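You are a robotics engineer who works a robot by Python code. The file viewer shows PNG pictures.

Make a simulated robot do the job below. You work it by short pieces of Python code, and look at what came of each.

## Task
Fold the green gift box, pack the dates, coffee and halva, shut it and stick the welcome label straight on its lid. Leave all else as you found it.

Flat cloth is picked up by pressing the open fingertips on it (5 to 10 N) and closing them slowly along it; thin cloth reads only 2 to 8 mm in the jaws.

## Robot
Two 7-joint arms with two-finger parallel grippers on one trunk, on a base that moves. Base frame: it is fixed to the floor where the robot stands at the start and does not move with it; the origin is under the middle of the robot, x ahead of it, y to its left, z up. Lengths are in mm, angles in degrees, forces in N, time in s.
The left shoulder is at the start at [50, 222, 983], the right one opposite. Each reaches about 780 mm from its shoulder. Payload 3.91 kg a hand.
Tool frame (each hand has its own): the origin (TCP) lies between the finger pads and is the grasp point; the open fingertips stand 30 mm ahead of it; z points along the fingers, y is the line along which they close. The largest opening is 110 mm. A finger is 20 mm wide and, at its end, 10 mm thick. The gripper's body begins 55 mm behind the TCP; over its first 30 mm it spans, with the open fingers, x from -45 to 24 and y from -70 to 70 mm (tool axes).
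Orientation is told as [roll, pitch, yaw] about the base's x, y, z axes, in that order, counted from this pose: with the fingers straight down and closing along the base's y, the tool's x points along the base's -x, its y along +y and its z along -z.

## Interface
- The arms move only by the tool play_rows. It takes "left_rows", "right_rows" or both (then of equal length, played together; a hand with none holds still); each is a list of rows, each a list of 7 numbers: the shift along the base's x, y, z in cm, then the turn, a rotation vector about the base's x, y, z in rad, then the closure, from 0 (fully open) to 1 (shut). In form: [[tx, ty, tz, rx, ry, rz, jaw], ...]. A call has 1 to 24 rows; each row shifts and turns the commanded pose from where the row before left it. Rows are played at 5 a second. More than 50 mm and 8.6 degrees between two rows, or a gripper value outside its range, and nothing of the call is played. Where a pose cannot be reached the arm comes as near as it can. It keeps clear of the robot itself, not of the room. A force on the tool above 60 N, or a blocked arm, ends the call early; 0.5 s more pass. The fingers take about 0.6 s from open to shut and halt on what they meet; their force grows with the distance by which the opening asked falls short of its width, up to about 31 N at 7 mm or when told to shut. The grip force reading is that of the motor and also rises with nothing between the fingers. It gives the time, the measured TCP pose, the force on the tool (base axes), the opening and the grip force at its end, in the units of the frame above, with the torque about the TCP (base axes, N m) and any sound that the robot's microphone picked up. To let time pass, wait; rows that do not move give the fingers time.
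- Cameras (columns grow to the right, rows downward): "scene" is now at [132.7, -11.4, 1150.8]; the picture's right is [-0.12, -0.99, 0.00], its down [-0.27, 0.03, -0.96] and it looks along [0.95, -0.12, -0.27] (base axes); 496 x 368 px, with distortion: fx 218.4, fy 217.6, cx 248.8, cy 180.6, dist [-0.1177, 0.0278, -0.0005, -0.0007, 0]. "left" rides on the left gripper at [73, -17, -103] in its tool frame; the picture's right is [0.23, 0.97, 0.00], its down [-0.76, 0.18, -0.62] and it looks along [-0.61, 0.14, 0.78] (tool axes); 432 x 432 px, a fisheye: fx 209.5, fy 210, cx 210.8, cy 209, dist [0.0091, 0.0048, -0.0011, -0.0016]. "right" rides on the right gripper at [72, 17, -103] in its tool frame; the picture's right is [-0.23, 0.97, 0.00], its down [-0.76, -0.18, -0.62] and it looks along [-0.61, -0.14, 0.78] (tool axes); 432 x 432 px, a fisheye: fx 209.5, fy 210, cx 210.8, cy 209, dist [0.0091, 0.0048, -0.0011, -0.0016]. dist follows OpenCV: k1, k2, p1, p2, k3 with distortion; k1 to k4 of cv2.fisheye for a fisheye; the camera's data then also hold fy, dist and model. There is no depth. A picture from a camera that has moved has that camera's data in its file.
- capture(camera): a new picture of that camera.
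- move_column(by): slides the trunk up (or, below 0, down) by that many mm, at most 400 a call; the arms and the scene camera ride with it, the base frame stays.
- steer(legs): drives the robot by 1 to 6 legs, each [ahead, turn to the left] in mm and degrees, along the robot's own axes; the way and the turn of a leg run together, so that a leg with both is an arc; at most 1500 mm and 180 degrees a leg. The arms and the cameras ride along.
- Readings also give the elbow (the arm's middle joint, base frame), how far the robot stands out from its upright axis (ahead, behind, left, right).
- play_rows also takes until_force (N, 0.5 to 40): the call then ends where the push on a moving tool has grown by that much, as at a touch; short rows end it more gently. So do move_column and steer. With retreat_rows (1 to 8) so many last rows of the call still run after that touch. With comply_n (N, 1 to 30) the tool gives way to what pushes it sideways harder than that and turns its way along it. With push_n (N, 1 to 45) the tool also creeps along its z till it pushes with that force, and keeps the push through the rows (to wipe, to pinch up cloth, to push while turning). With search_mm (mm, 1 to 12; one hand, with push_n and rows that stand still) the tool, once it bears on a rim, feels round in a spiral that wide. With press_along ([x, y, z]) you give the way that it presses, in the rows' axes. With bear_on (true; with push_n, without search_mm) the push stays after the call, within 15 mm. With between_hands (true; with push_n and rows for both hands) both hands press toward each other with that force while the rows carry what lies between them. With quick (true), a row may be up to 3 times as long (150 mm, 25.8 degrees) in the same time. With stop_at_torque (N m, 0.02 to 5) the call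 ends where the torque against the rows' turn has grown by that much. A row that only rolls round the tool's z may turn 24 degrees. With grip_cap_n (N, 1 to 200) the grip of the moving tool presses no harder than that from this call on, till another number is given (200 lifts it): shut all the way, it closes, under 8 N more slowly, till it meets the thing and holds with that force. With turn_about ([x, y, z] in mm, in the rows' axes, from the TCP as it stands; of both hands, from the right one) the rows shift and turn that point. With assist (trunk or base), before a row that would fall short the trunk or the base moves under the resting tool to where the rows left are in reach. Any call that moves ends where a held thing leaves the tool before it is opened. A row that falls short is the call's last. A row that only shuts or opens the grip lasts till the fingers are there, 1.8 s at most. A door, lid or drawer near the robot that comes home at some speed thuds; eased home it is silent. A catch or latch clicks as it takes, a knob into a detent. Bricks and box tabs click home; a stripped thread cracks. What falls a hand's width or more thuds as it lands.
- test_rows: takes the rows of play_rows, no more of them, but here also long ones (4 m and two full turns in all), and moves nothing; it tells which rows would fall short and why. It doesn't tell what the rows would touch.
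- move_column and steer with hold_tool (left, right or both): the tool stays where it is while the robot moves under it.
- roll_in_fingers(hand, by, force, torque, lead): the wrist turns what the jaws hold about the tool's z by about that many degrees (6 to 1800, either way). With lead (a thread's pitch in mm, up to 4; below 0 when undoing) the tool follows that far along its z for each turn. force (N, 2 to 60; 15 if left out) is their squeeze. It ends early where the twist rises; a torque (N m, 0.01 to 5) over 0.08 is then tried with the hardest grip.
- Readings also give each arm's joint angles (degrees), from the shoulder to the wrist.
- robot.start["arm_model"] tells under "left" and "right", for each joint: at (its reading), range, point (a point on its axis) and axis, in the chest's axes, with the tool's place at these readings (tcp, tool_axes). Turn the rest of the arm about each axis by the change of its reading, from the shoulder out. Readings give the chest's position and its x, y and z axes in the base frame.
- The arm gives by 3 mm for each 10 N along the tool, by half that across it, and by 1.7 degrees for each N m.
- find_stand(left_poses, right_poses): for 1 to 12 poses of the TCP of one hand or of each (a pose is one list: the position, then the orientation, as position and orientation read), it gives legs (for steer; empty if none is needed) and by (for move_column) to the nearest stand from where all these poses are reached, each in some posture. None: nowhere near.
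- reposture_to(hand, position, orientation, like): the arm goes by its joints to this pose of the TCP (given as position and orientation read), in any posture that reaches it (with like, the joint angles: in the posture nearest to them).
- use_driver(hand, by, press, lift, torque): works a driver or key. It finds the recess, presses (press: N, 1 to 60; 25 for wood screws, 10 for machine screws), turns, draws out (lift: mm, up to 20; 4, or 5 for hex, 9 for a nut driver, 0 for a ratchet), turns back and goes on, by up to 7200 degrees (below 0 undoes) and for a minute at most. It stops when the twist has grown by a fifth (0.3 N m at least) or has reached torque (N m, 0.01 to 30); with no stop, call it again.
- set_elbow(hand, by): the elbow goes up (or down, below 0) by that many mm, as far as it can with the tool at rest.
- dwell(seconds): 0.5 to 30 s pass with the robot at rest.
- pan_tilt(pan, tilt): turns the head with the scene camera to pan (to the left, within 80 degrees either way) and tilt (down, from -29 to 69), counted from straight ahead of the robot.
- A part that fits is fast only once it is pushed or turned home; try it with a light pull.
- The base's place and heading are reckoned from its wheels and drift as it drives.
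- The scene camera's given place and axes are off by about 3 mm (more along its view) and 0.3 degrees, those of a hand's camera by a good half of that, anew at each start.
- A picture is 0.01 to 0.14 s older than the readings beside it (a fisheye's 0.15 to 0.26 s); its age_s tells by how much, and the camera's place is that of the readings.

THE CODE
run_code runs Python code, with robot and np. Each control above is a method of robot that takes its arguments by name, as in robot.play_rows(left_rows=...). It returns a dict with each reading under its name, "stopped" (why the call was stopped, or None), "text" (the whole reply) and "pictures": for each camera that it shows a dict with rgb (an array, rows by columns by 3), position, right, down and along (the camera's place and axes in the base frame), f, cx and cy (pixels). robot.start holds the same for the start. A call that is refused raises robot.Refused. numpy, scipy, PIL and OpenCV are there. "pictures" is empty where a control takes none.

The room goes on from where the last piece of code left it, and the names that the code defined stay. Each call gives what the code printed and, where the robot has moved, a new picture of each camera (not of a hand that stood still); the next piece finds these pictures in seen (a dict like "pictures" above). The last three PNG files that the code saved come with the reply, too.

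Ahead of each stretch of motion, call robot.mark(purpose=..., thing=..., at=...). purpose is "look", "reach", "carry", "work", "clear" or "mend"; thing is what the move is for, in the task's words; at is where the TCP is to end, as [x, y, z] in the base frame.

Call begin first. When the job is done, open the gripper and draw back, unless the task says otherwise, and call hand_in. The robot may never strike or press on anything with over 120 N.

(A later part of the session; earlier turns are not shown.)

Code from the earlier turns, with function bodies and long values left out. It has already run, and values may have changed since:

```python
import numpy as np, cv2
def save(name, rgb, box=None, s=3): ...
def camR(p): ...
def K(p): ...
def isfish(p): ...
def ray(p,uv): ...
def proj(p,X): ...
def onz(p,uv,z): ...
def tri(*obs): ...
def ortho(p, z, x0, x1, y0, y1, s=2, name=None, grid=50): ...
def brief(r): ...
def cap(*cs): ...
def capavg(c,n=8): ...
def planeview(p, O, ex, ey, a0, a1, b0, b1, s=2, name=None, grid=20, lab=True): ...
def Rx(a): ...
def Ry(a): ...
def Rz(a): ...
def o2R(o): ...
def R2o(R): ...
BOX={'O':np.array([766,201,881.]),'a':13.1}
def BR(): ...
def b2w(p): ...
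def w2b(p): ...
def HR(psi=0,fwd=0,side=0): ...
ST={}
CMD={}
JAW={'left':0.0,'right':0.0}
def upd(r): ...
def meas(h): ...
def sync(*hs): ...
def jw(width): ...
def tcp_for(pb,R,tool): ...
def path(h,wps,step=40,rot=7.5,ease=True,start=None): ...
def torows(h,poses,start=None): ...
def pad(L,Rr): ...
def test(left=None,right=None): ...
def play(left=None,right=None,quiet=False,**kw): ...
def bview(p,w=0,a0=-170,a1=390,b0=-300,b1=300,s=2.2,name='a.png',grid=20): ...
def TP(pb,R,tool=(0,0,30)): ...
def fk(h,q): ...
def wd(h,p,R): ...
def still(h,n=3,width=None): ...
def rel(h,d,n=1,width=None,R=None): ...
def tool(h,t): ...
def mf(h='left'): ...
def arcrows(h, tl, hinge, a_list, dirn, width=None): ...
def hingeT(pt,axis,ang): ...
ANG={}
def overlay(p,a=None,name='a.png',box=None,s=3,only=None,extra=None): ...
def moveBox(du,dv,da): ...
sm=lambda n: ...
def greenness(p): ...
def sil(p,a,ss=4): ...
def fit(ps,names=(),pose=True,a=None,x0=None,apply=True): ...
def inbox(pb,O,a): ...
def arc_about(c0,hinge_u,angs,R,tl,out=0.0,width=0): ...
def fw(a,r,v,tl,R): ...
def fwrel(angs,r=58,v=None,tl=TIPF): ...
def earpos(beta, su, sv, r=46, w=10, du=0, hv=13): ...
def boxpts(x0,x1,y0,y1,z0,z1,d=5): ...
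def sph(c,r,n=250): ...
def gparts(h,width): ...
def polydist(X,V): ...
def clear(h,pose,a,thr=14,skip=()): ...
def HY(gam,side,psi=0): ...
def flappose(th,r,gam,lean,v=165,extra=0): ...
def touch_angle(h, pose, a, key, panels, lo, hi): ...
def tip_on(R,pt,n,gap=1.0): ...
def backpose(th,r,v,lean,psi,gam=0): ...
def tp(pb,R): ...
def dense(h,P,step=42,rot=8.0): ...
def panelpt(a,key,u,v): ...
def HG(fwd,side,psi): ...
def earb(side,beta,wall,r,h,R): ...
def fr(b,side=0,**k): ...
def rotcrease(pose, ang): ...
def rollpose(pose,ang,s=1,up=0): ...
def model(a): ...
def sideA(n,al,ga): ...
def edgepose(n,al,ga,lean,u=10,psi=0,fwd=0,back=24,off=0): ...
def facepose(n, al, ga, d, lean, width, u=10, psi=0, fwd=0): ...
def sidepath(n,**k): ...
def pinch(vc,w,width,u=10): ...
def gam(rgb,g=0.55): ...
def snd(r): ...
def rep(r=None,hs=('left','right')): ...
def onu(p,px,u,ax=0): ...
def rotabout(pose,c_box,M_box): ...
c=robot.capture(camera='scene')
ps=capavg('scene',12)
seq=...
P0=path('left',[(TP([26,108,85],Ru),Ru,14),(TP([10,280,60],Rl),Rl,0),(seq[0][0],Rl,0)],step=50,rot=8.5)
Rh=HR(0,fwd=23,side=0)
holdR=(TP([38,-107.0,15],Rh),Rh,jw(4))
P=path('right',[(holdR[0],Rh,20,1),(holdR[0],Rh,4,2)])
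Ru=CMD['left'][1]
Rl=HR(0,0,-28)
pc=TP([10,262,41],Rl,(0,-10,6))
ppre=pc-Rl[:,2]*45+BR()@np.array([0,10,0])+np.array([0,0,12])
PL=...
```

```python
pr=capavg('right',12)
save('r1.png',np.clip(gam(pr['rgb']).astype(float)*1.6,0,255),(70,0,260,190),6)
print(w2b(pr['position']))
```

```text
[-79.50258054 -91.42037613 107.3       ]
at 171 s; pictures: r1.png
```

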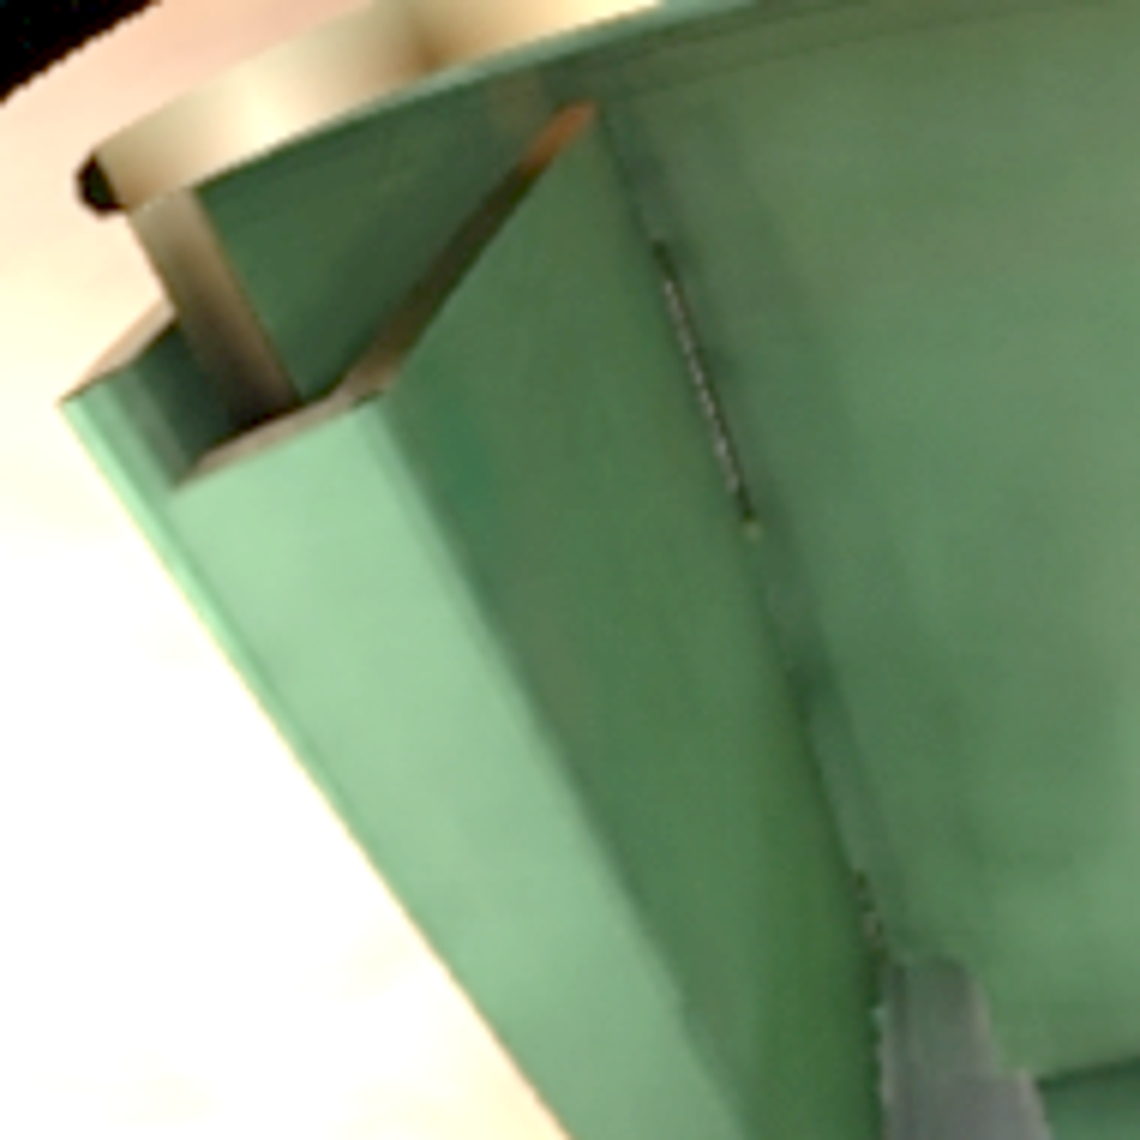

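```python
holdR=(TP([38,-109.5,15],Rh),Rh,jw(4))
PR=[holdR]*(len(PL)-5)+[rollpose(holdR,a,s=-1,up=0.5) for a in(1,2.8,4.7,6.3,7)]
robot.mark(purpose="reach",thing="left side wall of the gift box",at=[float(x) for x in ppre])
PL2=PL+[PL[-1]]; PR2=PR+[PR[-1]]
r=play(left=PL2,right=PR2)
print(CMD['left'][0],meas('left')[0])
sync('left')
ps=capavg('scene',6); pl=capavg('left',6)
a={**ANG,'roll':7,'rollside':-1,'back':80}
overlay(dict(ps,rgb=gam(ps['rgb'])),a,'s.png',(60,10,340,220),4)
overlay(dict(pl,rgb=gam(pl['rgb'])),a,'l.png',None,2.5)
```

```text
t 174.0 stopped:  
  left: tipmid [ 10.2 290.6  56. ] ori [-27.8  -0.6  -0. ] F [-0.4 -0.9  0.2] T [-0.02  0.    0.02] w 0.3 g 22.8 q [72, 60, -72, 79, -72, 86, -172]
  right: tipmid [  38.2 -114.1   13.1] ori [  6.9 -22.5  -2.9] F [ 0.2  0.6 -0.2] T [-0.08  0.09  0.02] w 9.0 g 20.6 q [106, 30, -124, 116, -116, 57, -75]
[669.10279557 499.4943928  976.33561161] [669.  499.3 965.5]
at 174 s; pictures: scene, right, left, s.png, l.png
```

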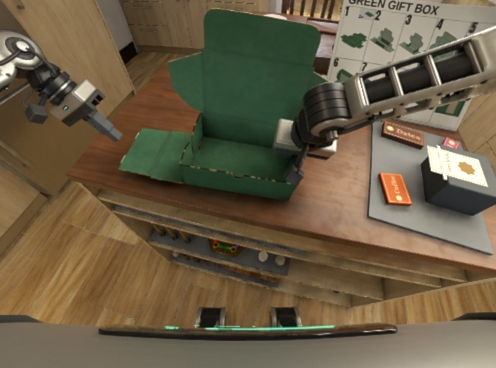

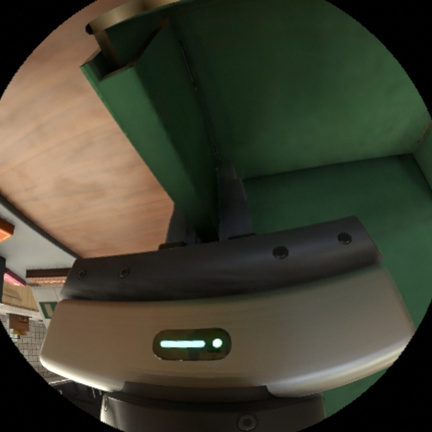

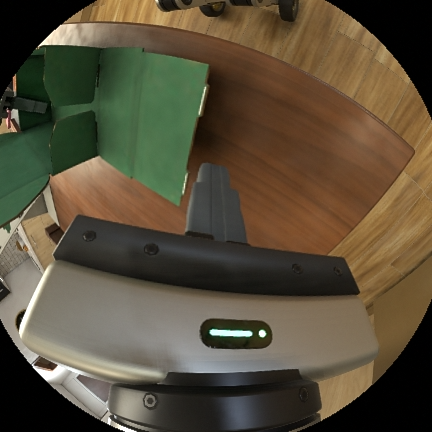

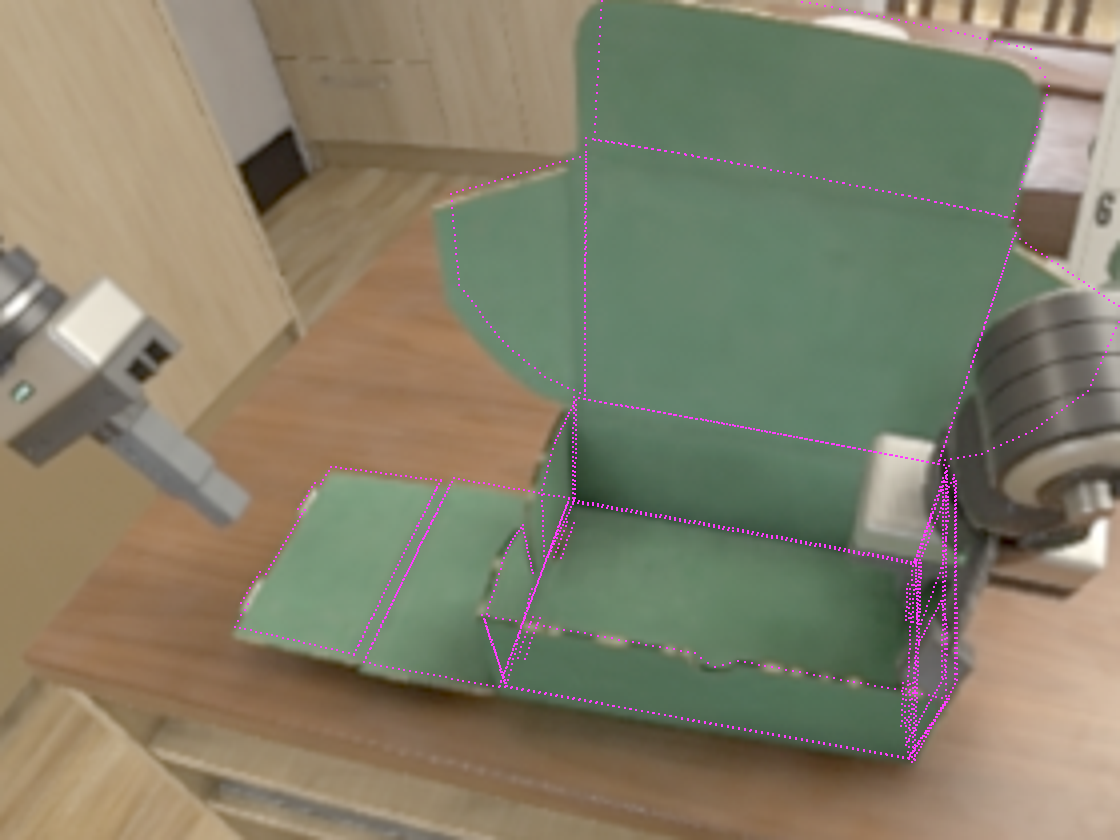

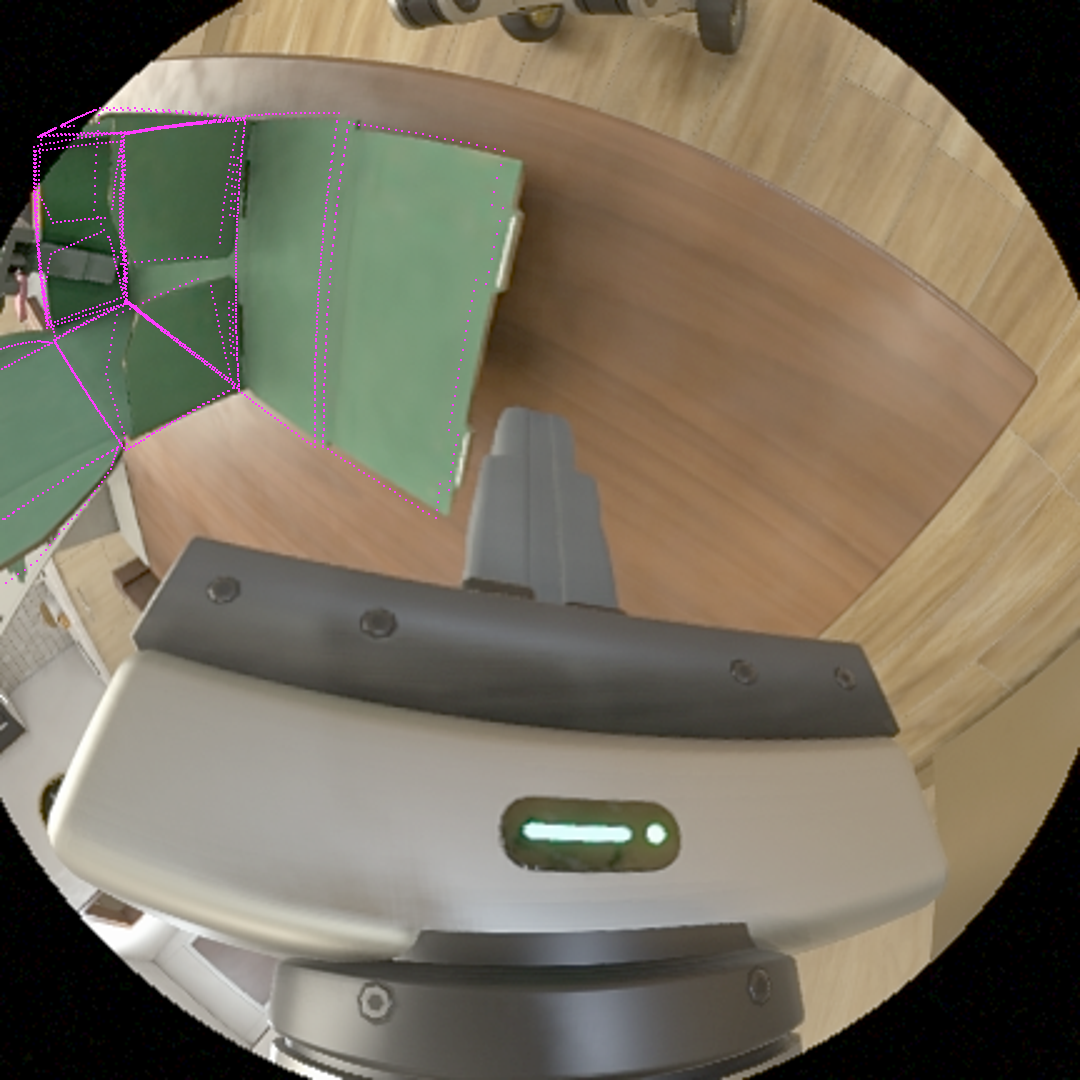

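```python
BOX0={'O':BOX['O'].copy(),'a':BOX['a']}
# triangulate the panel's corners
def tri2(p1,u1,p2,u2):
    o1,o2=np.array(p1['position']),np.array(p2['position']); d1,d2=ray(p1,u1)[0],ray(p2,u2)[0]
    t=np.linalg.lstsq(np.c_[d1,-d2],o2-o1,rcond=None)[0]; a_,b_=o1+t[0]*d1,o2+t[1]*d2
    return w2b((a_+b_)/2),np.linalg.norm(a_-b_)
save('s.png',gam(ps['rgb']),(110,115,220,195),10)
save('l.png',gam(pl['rgb']),(30,30,230,220),5)
```

```text
at 174 s; pictures: s.png, l.png
```

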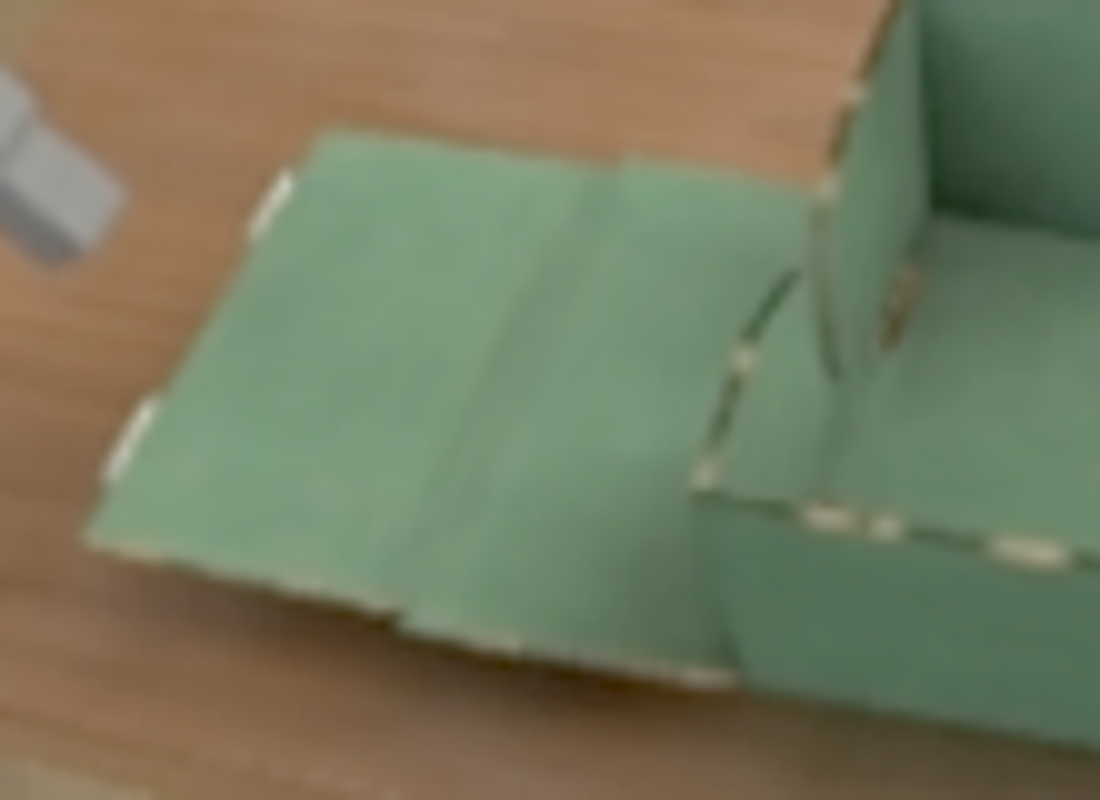

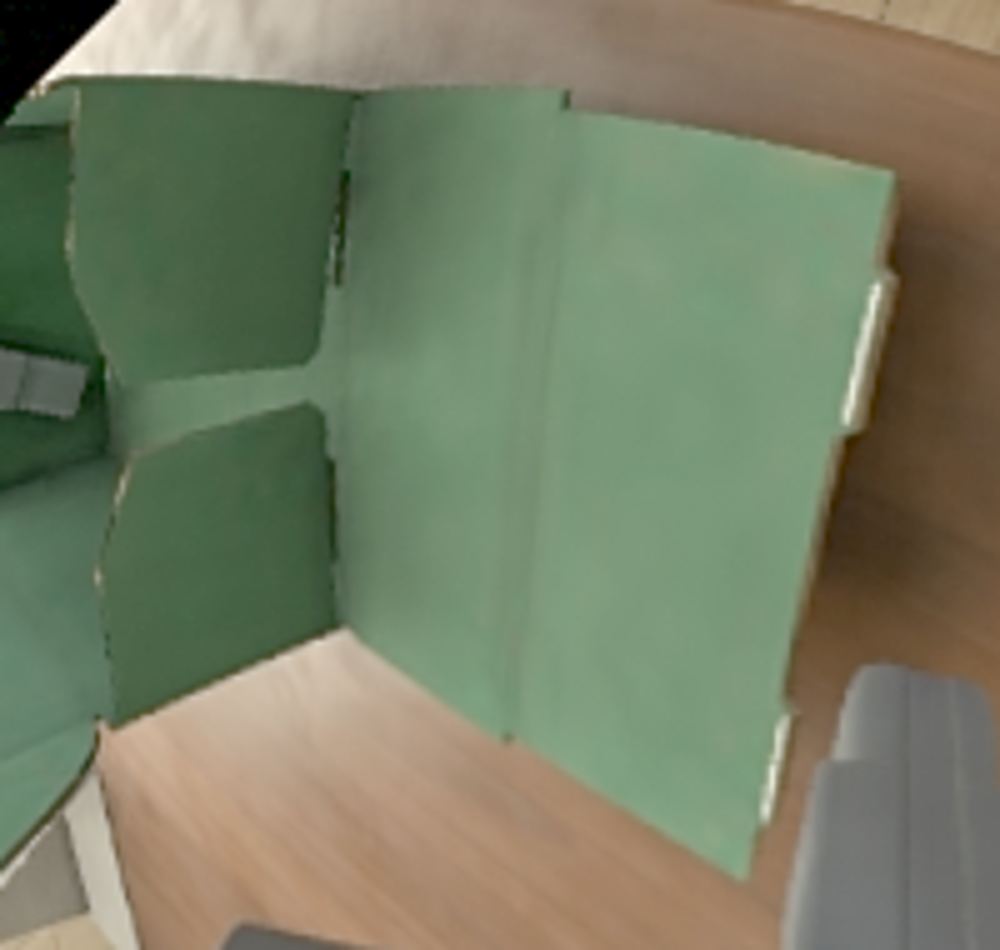

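```python
S=lambda x,y:(110+(x+.5)/10-.5,115+(y+.5)/10-.5); L=lambda x,y:(30+(x+.5)/5-.5,30+(y+.5)/5-.5)
for k,(a_,b_) in {'tip front':((85,540),(895,172)),'tip back':((325,130),(742,880)),'br front':((400,625),(565,90)),'br back':((625,153),(503,743)),'base f':((740,680),(358,93)),'tab f1':((105,478),(880,278)),'tab f2':((152,398),(850,428)),'tab b1':((252,238),(788,712)),'tab b2':((288,173),(765,825))}.items():
    q,e=tri2(ps,S(*a_),pl,L(*b_)); print(k,np.round(q,1),round(e,1))
b=fit([ps,pl],['roll','sideL','back','lid','flapL','front','earbL'],pose=True,a={**ANG,'roll':7,'rollside':-1,'back':82,'sideL':-3,'earbL':84},apply=False)
```

```text
tip front [-64.7 263.7  38.2] 3.1
tip back [ 64.5 262.7  41.6] 0.4
br front [-71.5 187.9  29.2] 3.1
br back [ 72.9 187.2  32.2] 1.1
base f [-71.  112.1  22.5] 3.4
tab f1 [-48.8 266.1  40.1] 2.7
tab f2 [-25.1 266.5  40.1] 1.8
tab b1 [ 26.3 265.4  40.4] 0.3
tab b2 [ 49.1 265.8  41.5] 1.5
fit [-2.46  1.5  -1.  ] {'roll': np.float64(5.8), 'sideL': np.float64(0.5), 'back': np.float64(83.4), 'lid': np.float64(4.9), 'flapL': np.float64(10.1), 'front': np.float64(86.1), 'earbL': np.float64(85.8)} BOX [687.9 196.6 883. ] 4.9
at 174 s; pictures: none, as the robot has not moved
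```

```python
moveBox(0,2,-0.4)
Rl=HR(0,0,-28)
pc=TP([10,261,40],Rl,(0,-10,6))
robot.mark(purpose="work",thing="left side wall of the gift box",at=[float(x) for x in facepose('L',88,10,54,28,0)[0]])
out=BR()@np.array([0,1,0])
A=[(pc-Rl[:,2]*16+out*4,Rl,1.0),(pc-Rl[:,2]*2+out*2.5,Rl,1.0)]
e1=edgepose('L',13,11,28)
A+=[(pc+(e1[0]-pc)*s+out*k,Rl,1.0) for s,k in((0.2,1),(0.5,0.7),(0.8,0.3))]+[e1]
A+=[edgepose('L',a,g,28,back=b) for a,g,b in[(19,13,23),(27,12,22),(36,10,21),(45,9,20)]]
cur=(CMD['right'][0],CMD['right'][1],JAW['right'])
c0=b2w([0,-113.5,-2.3])
def rollR(ang,up):
    M=BR()@Rx(ang)@BR().T; return (c0+M@(holdR[0]-c0)+np.array([0,0,up]),M@holdR[1],holdR[2])
B=[cur,cur,rollR(5.5,.5),rollR(3.3,.3),rollR(1.2,0),rollR(0,-0.5)]+[rollR(0,-1.5)]*4
for q in A: print(np.round(w2b(q[0]+q[1]@np.array([0,0,30])),1))
r=play(left=A,right=B)
ANG.update(roll=0,sideL=45,inL=9,back=83,lid=5,flapL=10,front=85,earbL=86)
ps=capavg('scene',3); pl=capavg('left',3)
overlay(dict(ps,rgb=gam(ps['rgb'])),None,'s.png',(60,10,340,220),4)
overlay(dict(pl,rgb=gam(pl['rgb'])),None,'l.png',None,2.5)
```

```text
[ 10.  270.1  28.2]
[ 10.  262.   15.9]
[ 10.  258.5  15.2]
[ 10.  256.6  16.9]
[ 10.  254.6  18.6]
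[ 10.  253.2  19.7]
[ 10.  246.7  37.6]
[ 10.  237.8  55.9]
[ 10.  225.9  74. ]
[ 10.  210.6  91. ]
t 176.4 stopped:  
  left: tipmid [ 10.4 210.5  90.2] ori [-27.6  -0.2  -0.2] F [-1.1  1.  -0.5] T [ 0.03 -0.    0.01] w 0.3 g 22.4 q [74, 56, -70, 89, -73, 85, -157]
  right: tipmid [  38.7 -115.1   12.6] ori [ -0.3 -22.8   0.6] F [ 0.9 -2.3  4.2] T [-0.05  0.23 -0.07] w 9.0 g 21.1 q [106, 24, -125, 113, -113, 62, -76]
at 176 s; pictures: scene, right, left, s.png, l.png
```

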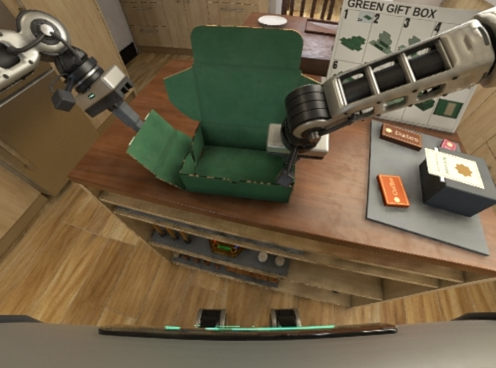

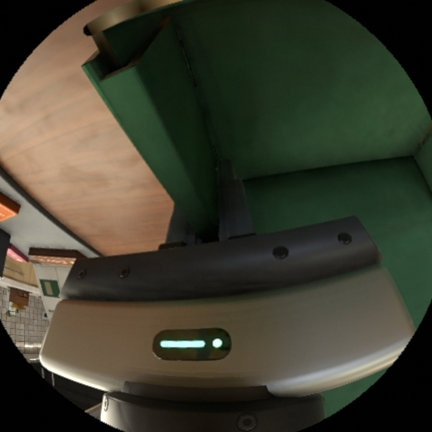

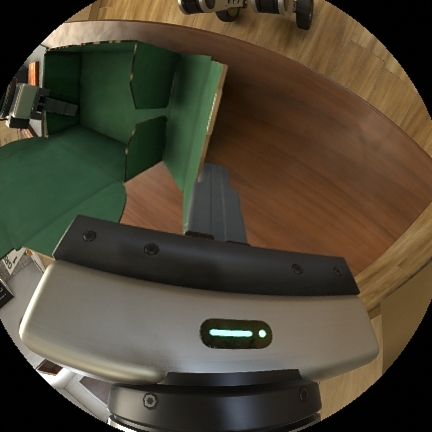

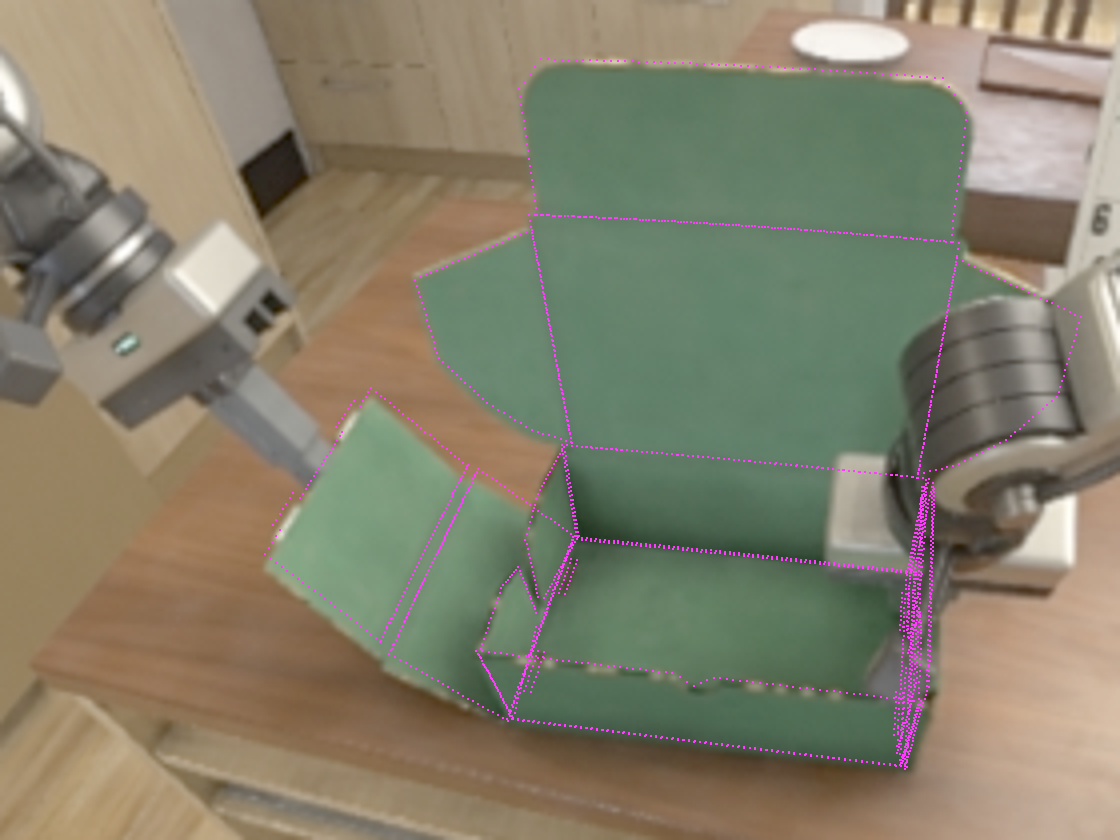

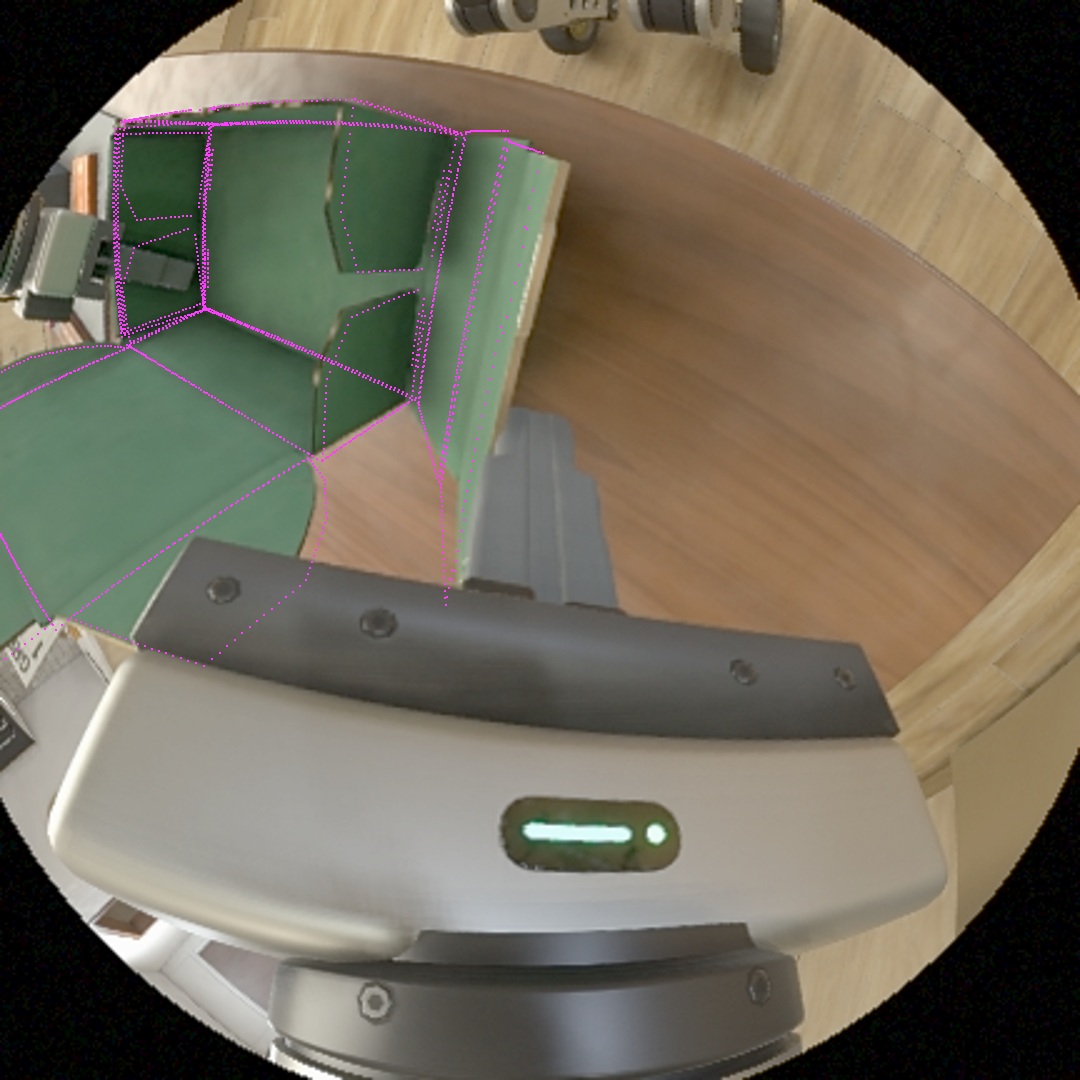

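```python
ps=capavg('scene',8); pl=capavg('left',8)
b=fit([ps,pl],['sideL','inL','back','lid','flapL','front'],pose=True,apply=False)
b=fit([pl],['sideL','inL','back','flapL'],pose=True,apply=False)
b=fit([ps],['sideL','back','flapL','front'],pose=True,apply=False)
save('l.png',gam(pl['rgb']),(110,25,240,200),6)
```

```text
fit [-1.79 -2.52  0.07] {'sideL': np.float64(42.0), 'inL': np.float64(10.7), 'back': np.float64(82.9), 'lid': np.float64(4.3), 'flapL': np.float64(15.4), 'front': np.float64(88.1)} BOX [688.7 194.6 883. ] 5.57
fit [ 1.68 -3.41  0.37] {'sideL': np.float64(42.4), 'inL': np.float64(9.0), 'back': np.float64(83.4), 'flapL': np.float64(16.9)} BOX [692.3 194.1 883. ] 5.87
fit [-3.56 -3.14  1.05] {'sideL': np.float64(43.2), 'back': np.float64(83.2), 'flapL': np.float64(6.4), 'front': np.float64(89.3)} BOX [687.  193.8 883. ] 6.55
at 176 s; pictures: l.png
```

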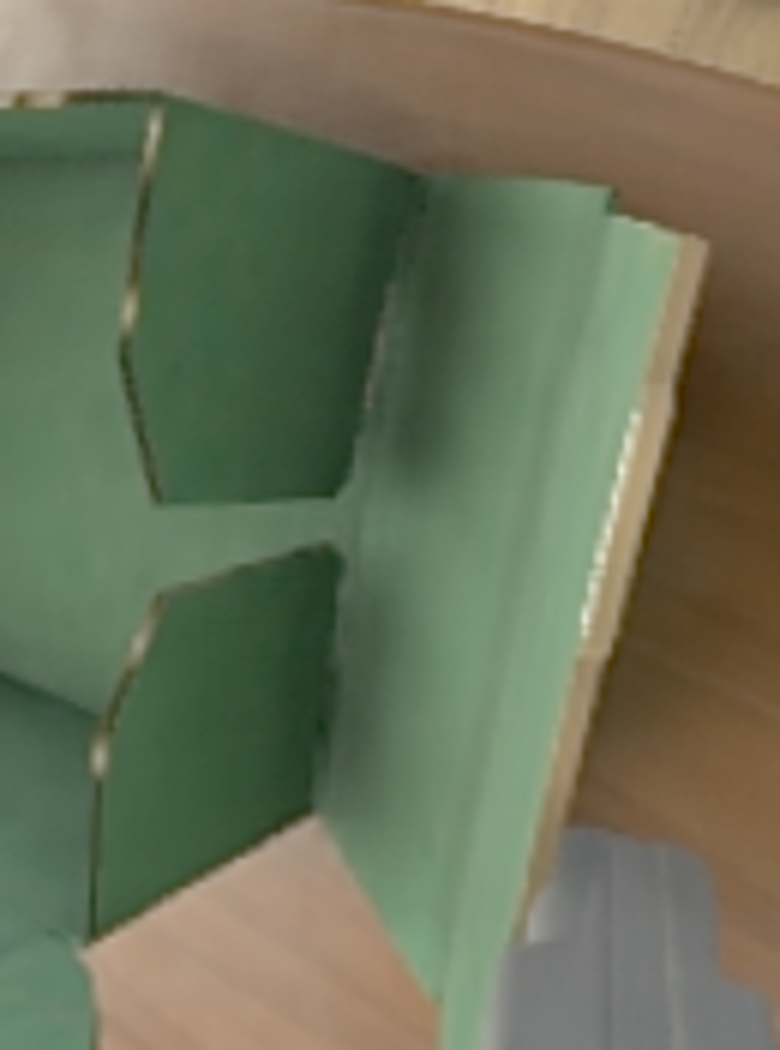

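```python
moveBox(0,-3,0.3)
ANG.update(back=83.2,lid=4.3,flapL=13,front=87)
A=[edgepose('L',54,9,28,back=19),facepose('L',63,9,52,28,0)]
r=play(left=dense('left',A))
ANG.update(sideL=62,inL=10)
ps=capavg('scene',4); pl=capavg('left',4)
overlay(dict(ps,rgb=gam(ps['rgb'])),None,'s.png',(100,50,260,200),6)
save('l.png',gam(pl['rgb']),(60,25,260,280),4)
```

```text
t 177.3 stopped:  
  left: tipmid [  9.2 175.9 116.7] ori [-27.6  -0.2   0.1] F [ 0.   0.2 -0.5] T [ 0.01  0.04 -0.02] w 0.3 g 22.6 q [77, 53, -70, 93, -74, 86, -148]
  right: tipmid [  38.  -111.7   12.6] ori [ -0.3 -22.7   0.5] F [-0.1 -1.8  3.1] T [-0.02 -0.07 -0.03] w 9.0 g 21.1 q [106, 24, -125, 113, -113, 62, -76]
at 177 s; pictures: scene, left, s.png, l.png
```

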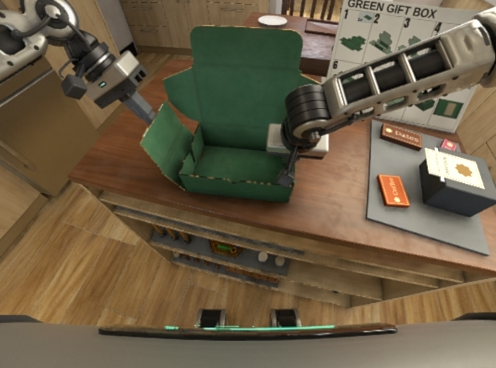

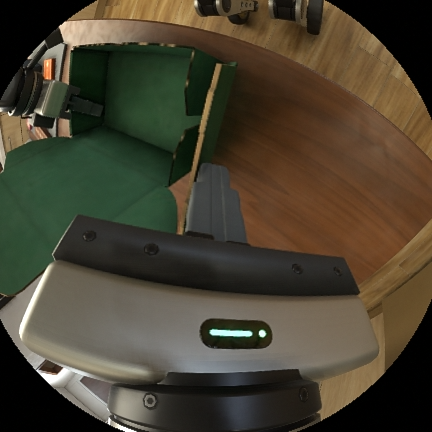

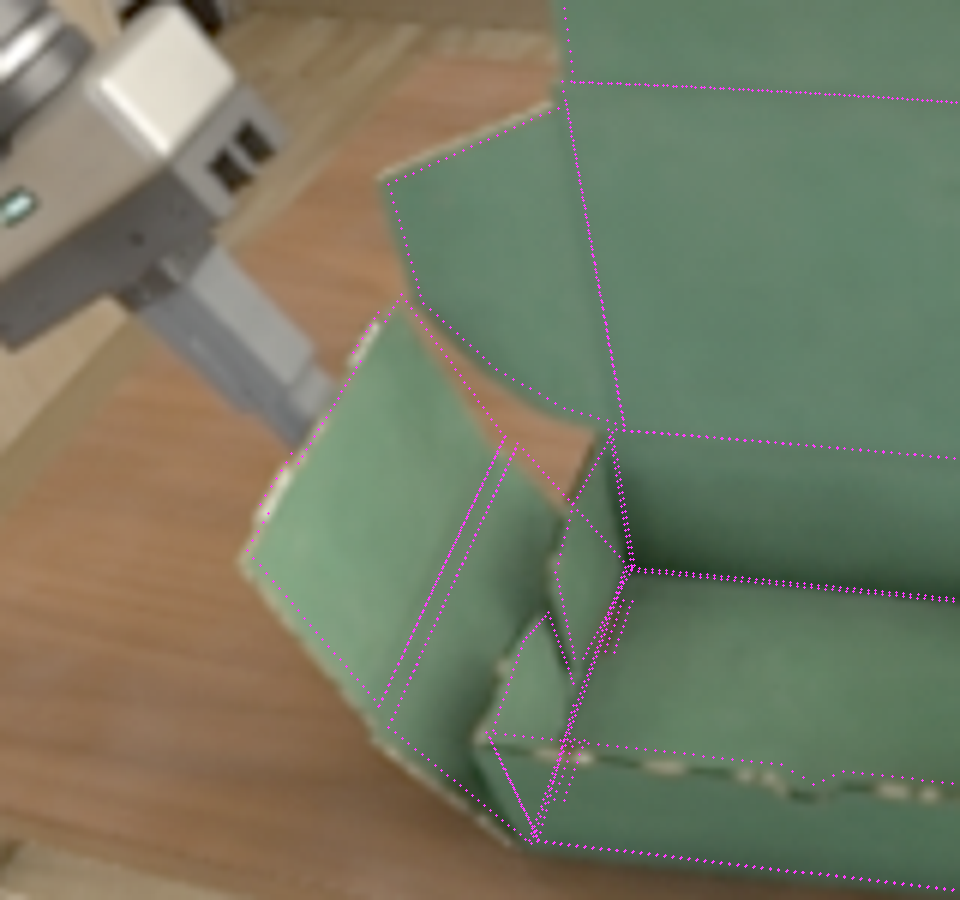

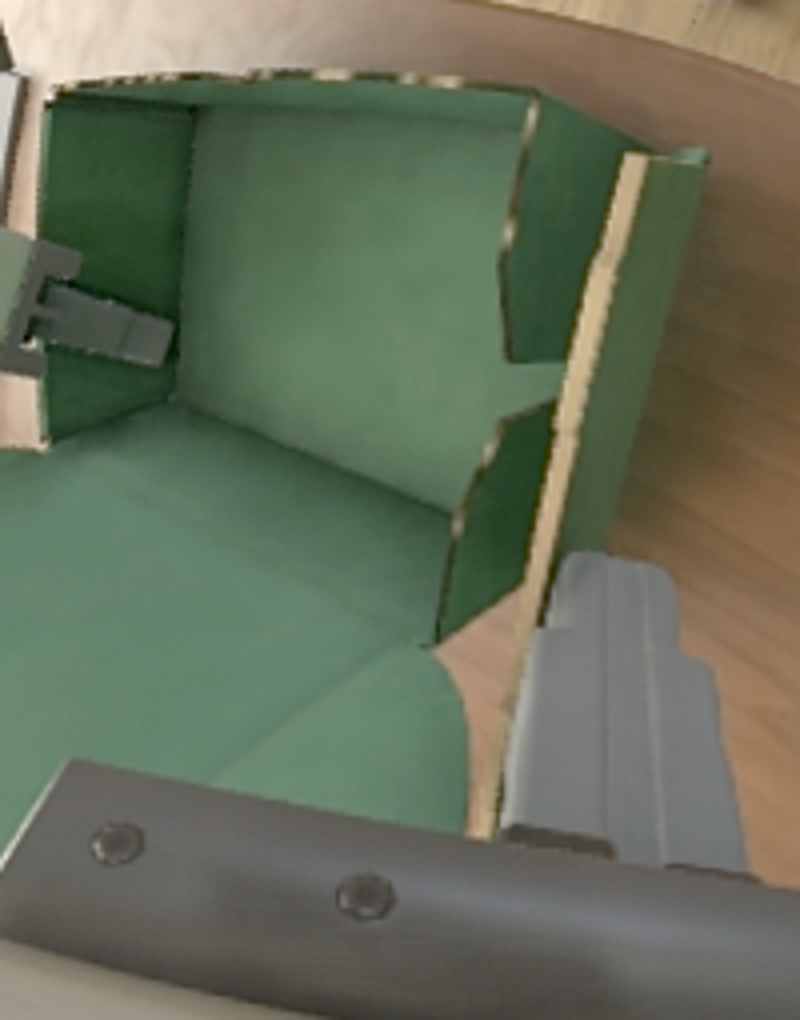

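```python
pl=capavg('left',8)
ex=[]
for f in(0,8,16,24):
    M,_=model({**ANG,'flapL':f}); ex.append(M['flapL']); print(f,np.round(M['flapL'][3:5],1).tolist())
print(np.round(M['inL'],1).tolist())
overlay(dict(pl,rgb=gam(pl['rgb'])),None,'l.png',(90,120,220,260),8,extra=ex)
```

```text
0 [[81.8, 166.0, 133.0], [83.8, 166.0, 178.9]]
8 [[72.9, 165.2, 133.4], [74.9, 165.2, 179.3]]
16 [[64.2, 163.2, 133.7], [66.2, 163.2, 179.7]]
24 [[55.8, 160.1, 134.1], [57.8, 160.1, 180.1]]
[[-68.5, 148.3, 71.5], [68.5, 148.3, 71.5], [65.0, 170.0, 138.6], [49.0, 170.0, 138.6], [49.0, 171.3, 142.4], [26.0, 171.3, 142.4], [26.0, 170.0, 138.6], [-26.0, 170.0, 138.6], [-26.0, 171.3, 142.4], [-49.0, 171.3, 142.4], [-49.0, 170.0, 138.6], [-65.0, 170.0, 138.6]]
at 177 s; pictures: l.png
```

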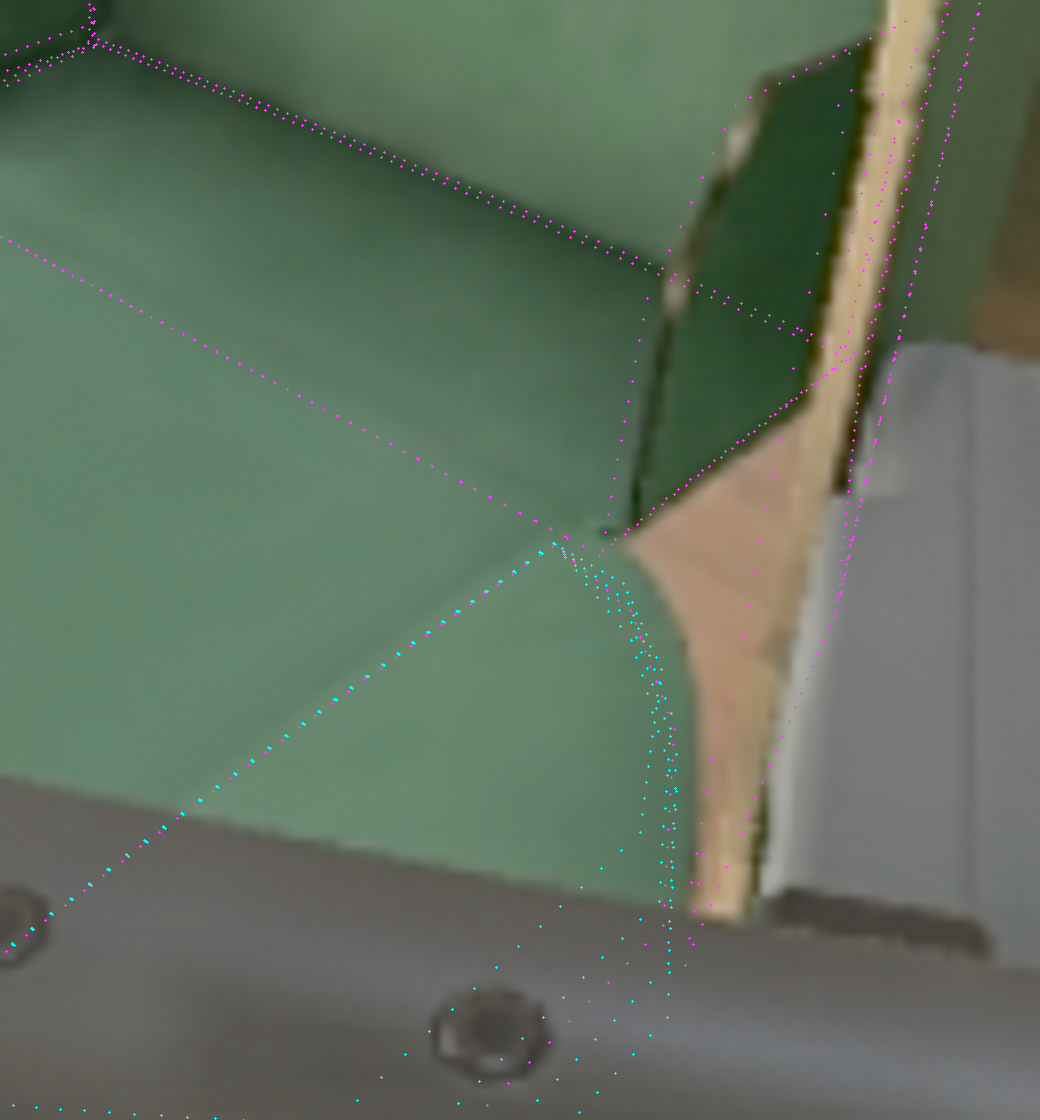

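```python
moveBox(0,1.3,0); ANG['flapL']=11
A=[facepose('L',a,g,d,28,0) for a,g,d in[(71,9,53),(80,9,54),(88,10,54)]]+[facepose('L',*x) for x in[(89,24,54,28,0),(89,38,54,27,26),(89,51,54,25,54)]]
r=play(left=dense('left',A))
ANG.update(sideL=89,inL=51,earbL=90,earfL=90)
ps=capavg('scene',4); pl=capavg('left',4)
overlay(dict(ps,rgb=gam(ps['rgb'])),None,'s.png',(110,50,310,210),5)
overlay(dict(pl,rgb=gam(pl['rgb'])),None,'l.png',(60,10,380,280),3)
```

```text
t 178.9 stopped:  
  left: tipmid [ 10.9 102.1 102. ] ori [-25.4  -0.1   0.2] F [-0.2  0.4  3.5] T [-0.13 -0.04 -0.01] w 53.9 g 1.1 q [78, 45, -74, 98, -79, 81, -137]
  right: tipmid [  37.7 -111.9   13.9] ori [ -0.2 -22.7   0.5] F [ 0.3 -1.4  2.3] T [ 0.04 -0.06  0.01] w 9.0 g 21.0 q [106, 24, -125, 113, -113, 62, -76]
at 179 s; pictures: scene, left, s.png, l.png
```

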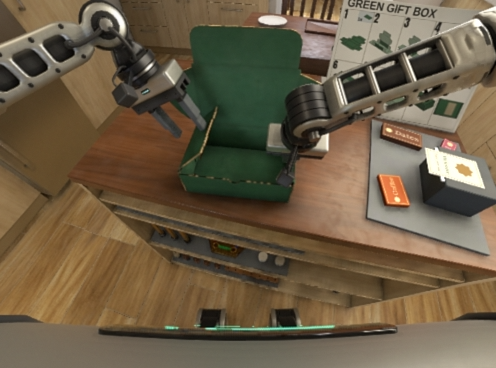

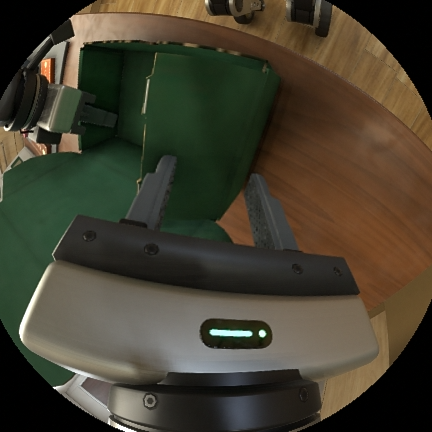

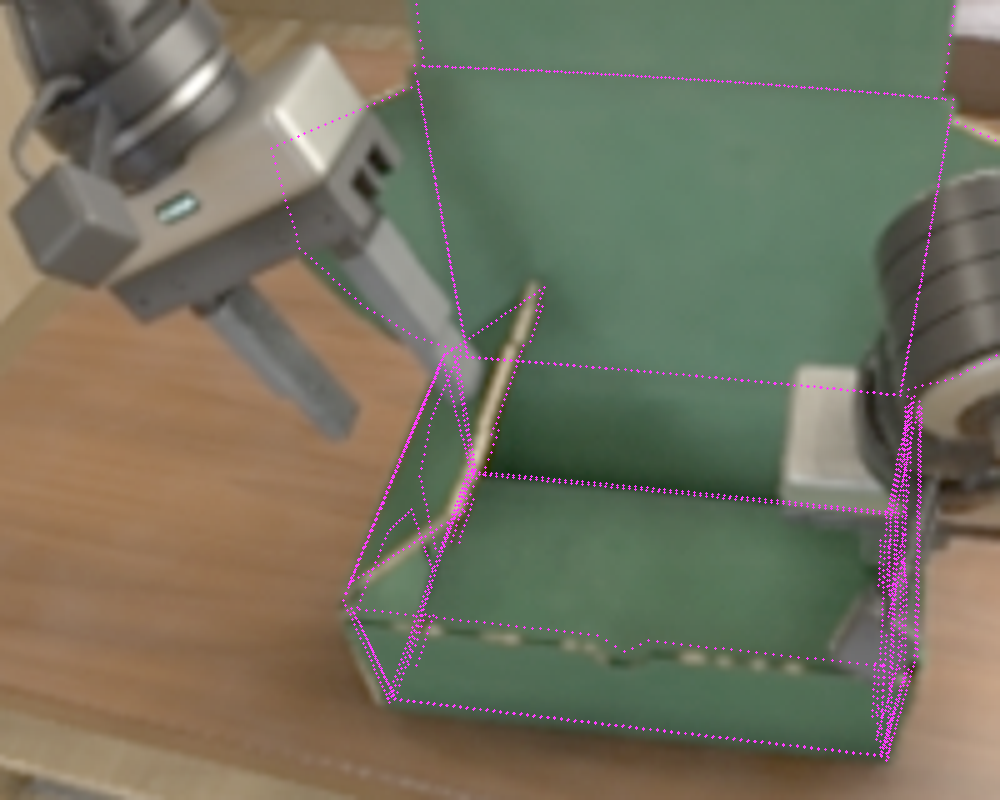

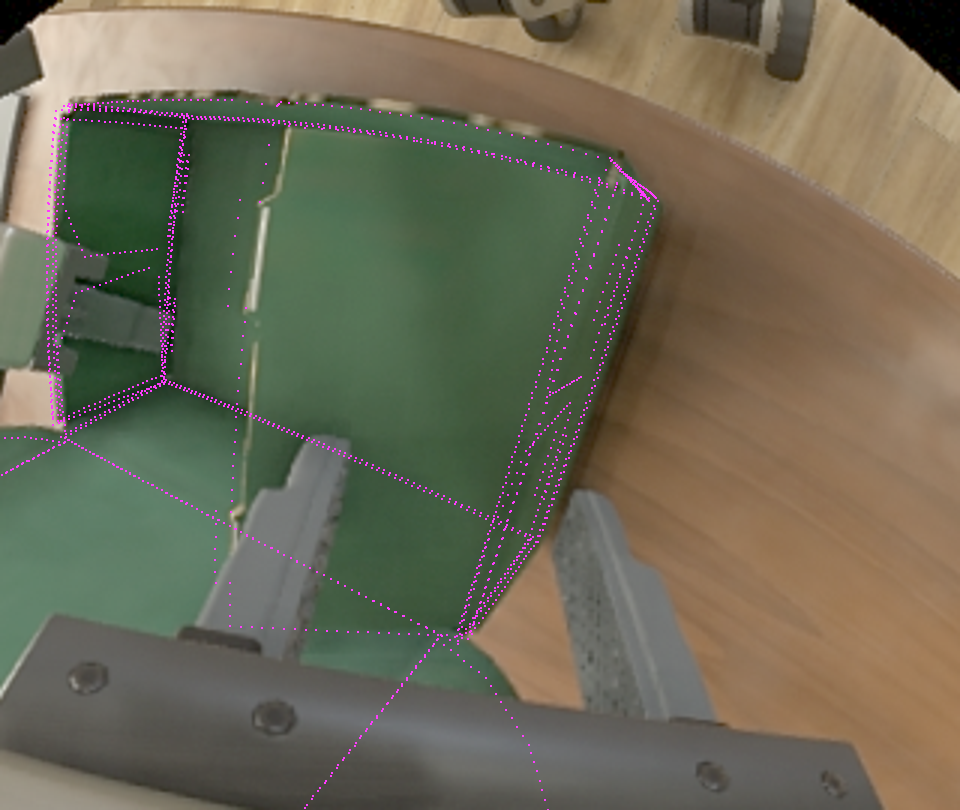

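```python
ANG['front']=84
def pinch2(vc,w,width,u,fwd,side):
    R=HR(0,fwd=fwd,side=side); return (TP([u,vc,w],R),R,jw(width))
A=[facepose('L',*x) for x in[(89,64,54,20,72),(89,78,44,13,70),(89,92,45,8,68),(89,106,46,4,63),(89,119,47,1,56),(89,131,48,0,49)]]
A+=[pinch2(95.5,39,39,10,5,0),pinch2(99.5,33,31,11,12,0),pinch2(103.5,28,24,12,19,1),pinch2(108,24,19,14,26,2.5),pinch2(112,20,15,15,32,5)]
for q,g in zip(A,[64,78,92,106,119,131,143,153,163,172,180]): print(np.round(w2b(q[0]+q[1]@np.array([0,0,30]))),round(wd('left',q[0],q[1])), clear('left',q,{**ANG,'inL':g},8,skip=('inL','sideL','brL','earfL','earbL')))
A=dense('left',A); print(len(A))
t=test(left=A)
```

```text
[ 10. 105.  89.] 415 
[ 10. 100.  82.] 414 
[10. 97. 74.] 414 
[10. 94. 65.] 416 
[10. 93. 56.] 418 
[10. 93. 47.] 419 
[10. 96. 39.] 400 
[11. 99. 33.] 376 
[ 12. 103.  28.] 353 
[ 14. 108.  24.] 334 
[ 15. 112.  20.] 321 
11
every row is in reach
at 179 s; pictures: scene
```

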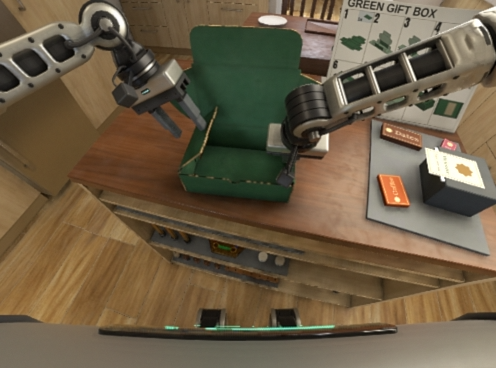

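```python
robot.mark(purpose="work",thing="left inner wall of the gift box",at=[float(x) for x in A[-1][0]])
r=play(left=A[:9])
ANG.update(inL=163)
ps=capavg('scene',4); pl=capavg('left',4)
overlay(dict(ps,rgb=gam(ps['rgb'])),None,'s.png',(110,50,310,210),5)
save('l.png',gam(pl['rgb']),(100,0,400,280),3.5)
```

```text
t 181.7 stopped:  
  left: tipmid [ 12.6 101.5  30.7] ori [ -0.2 -19.5  -0. ] F [ 0.6 -0.7  4. ] T [-0.63  0.07 -0.11] w 22.3 g 25.8 q [80, 40, -91, 114, -118, 79, -111]
  right: tipmid [  37.3 -111.9   13.9] ori [ -0.2 -22.7   0.4] F [-1.5 -0.7  4.4] T [ 0.07 -0.25 -0.1 ] w 9.0 g 21.2 q [106, 24, -125, 113, -113, 62, -76]
at 182 s; pictures: scene, left, s.png, l.png
```

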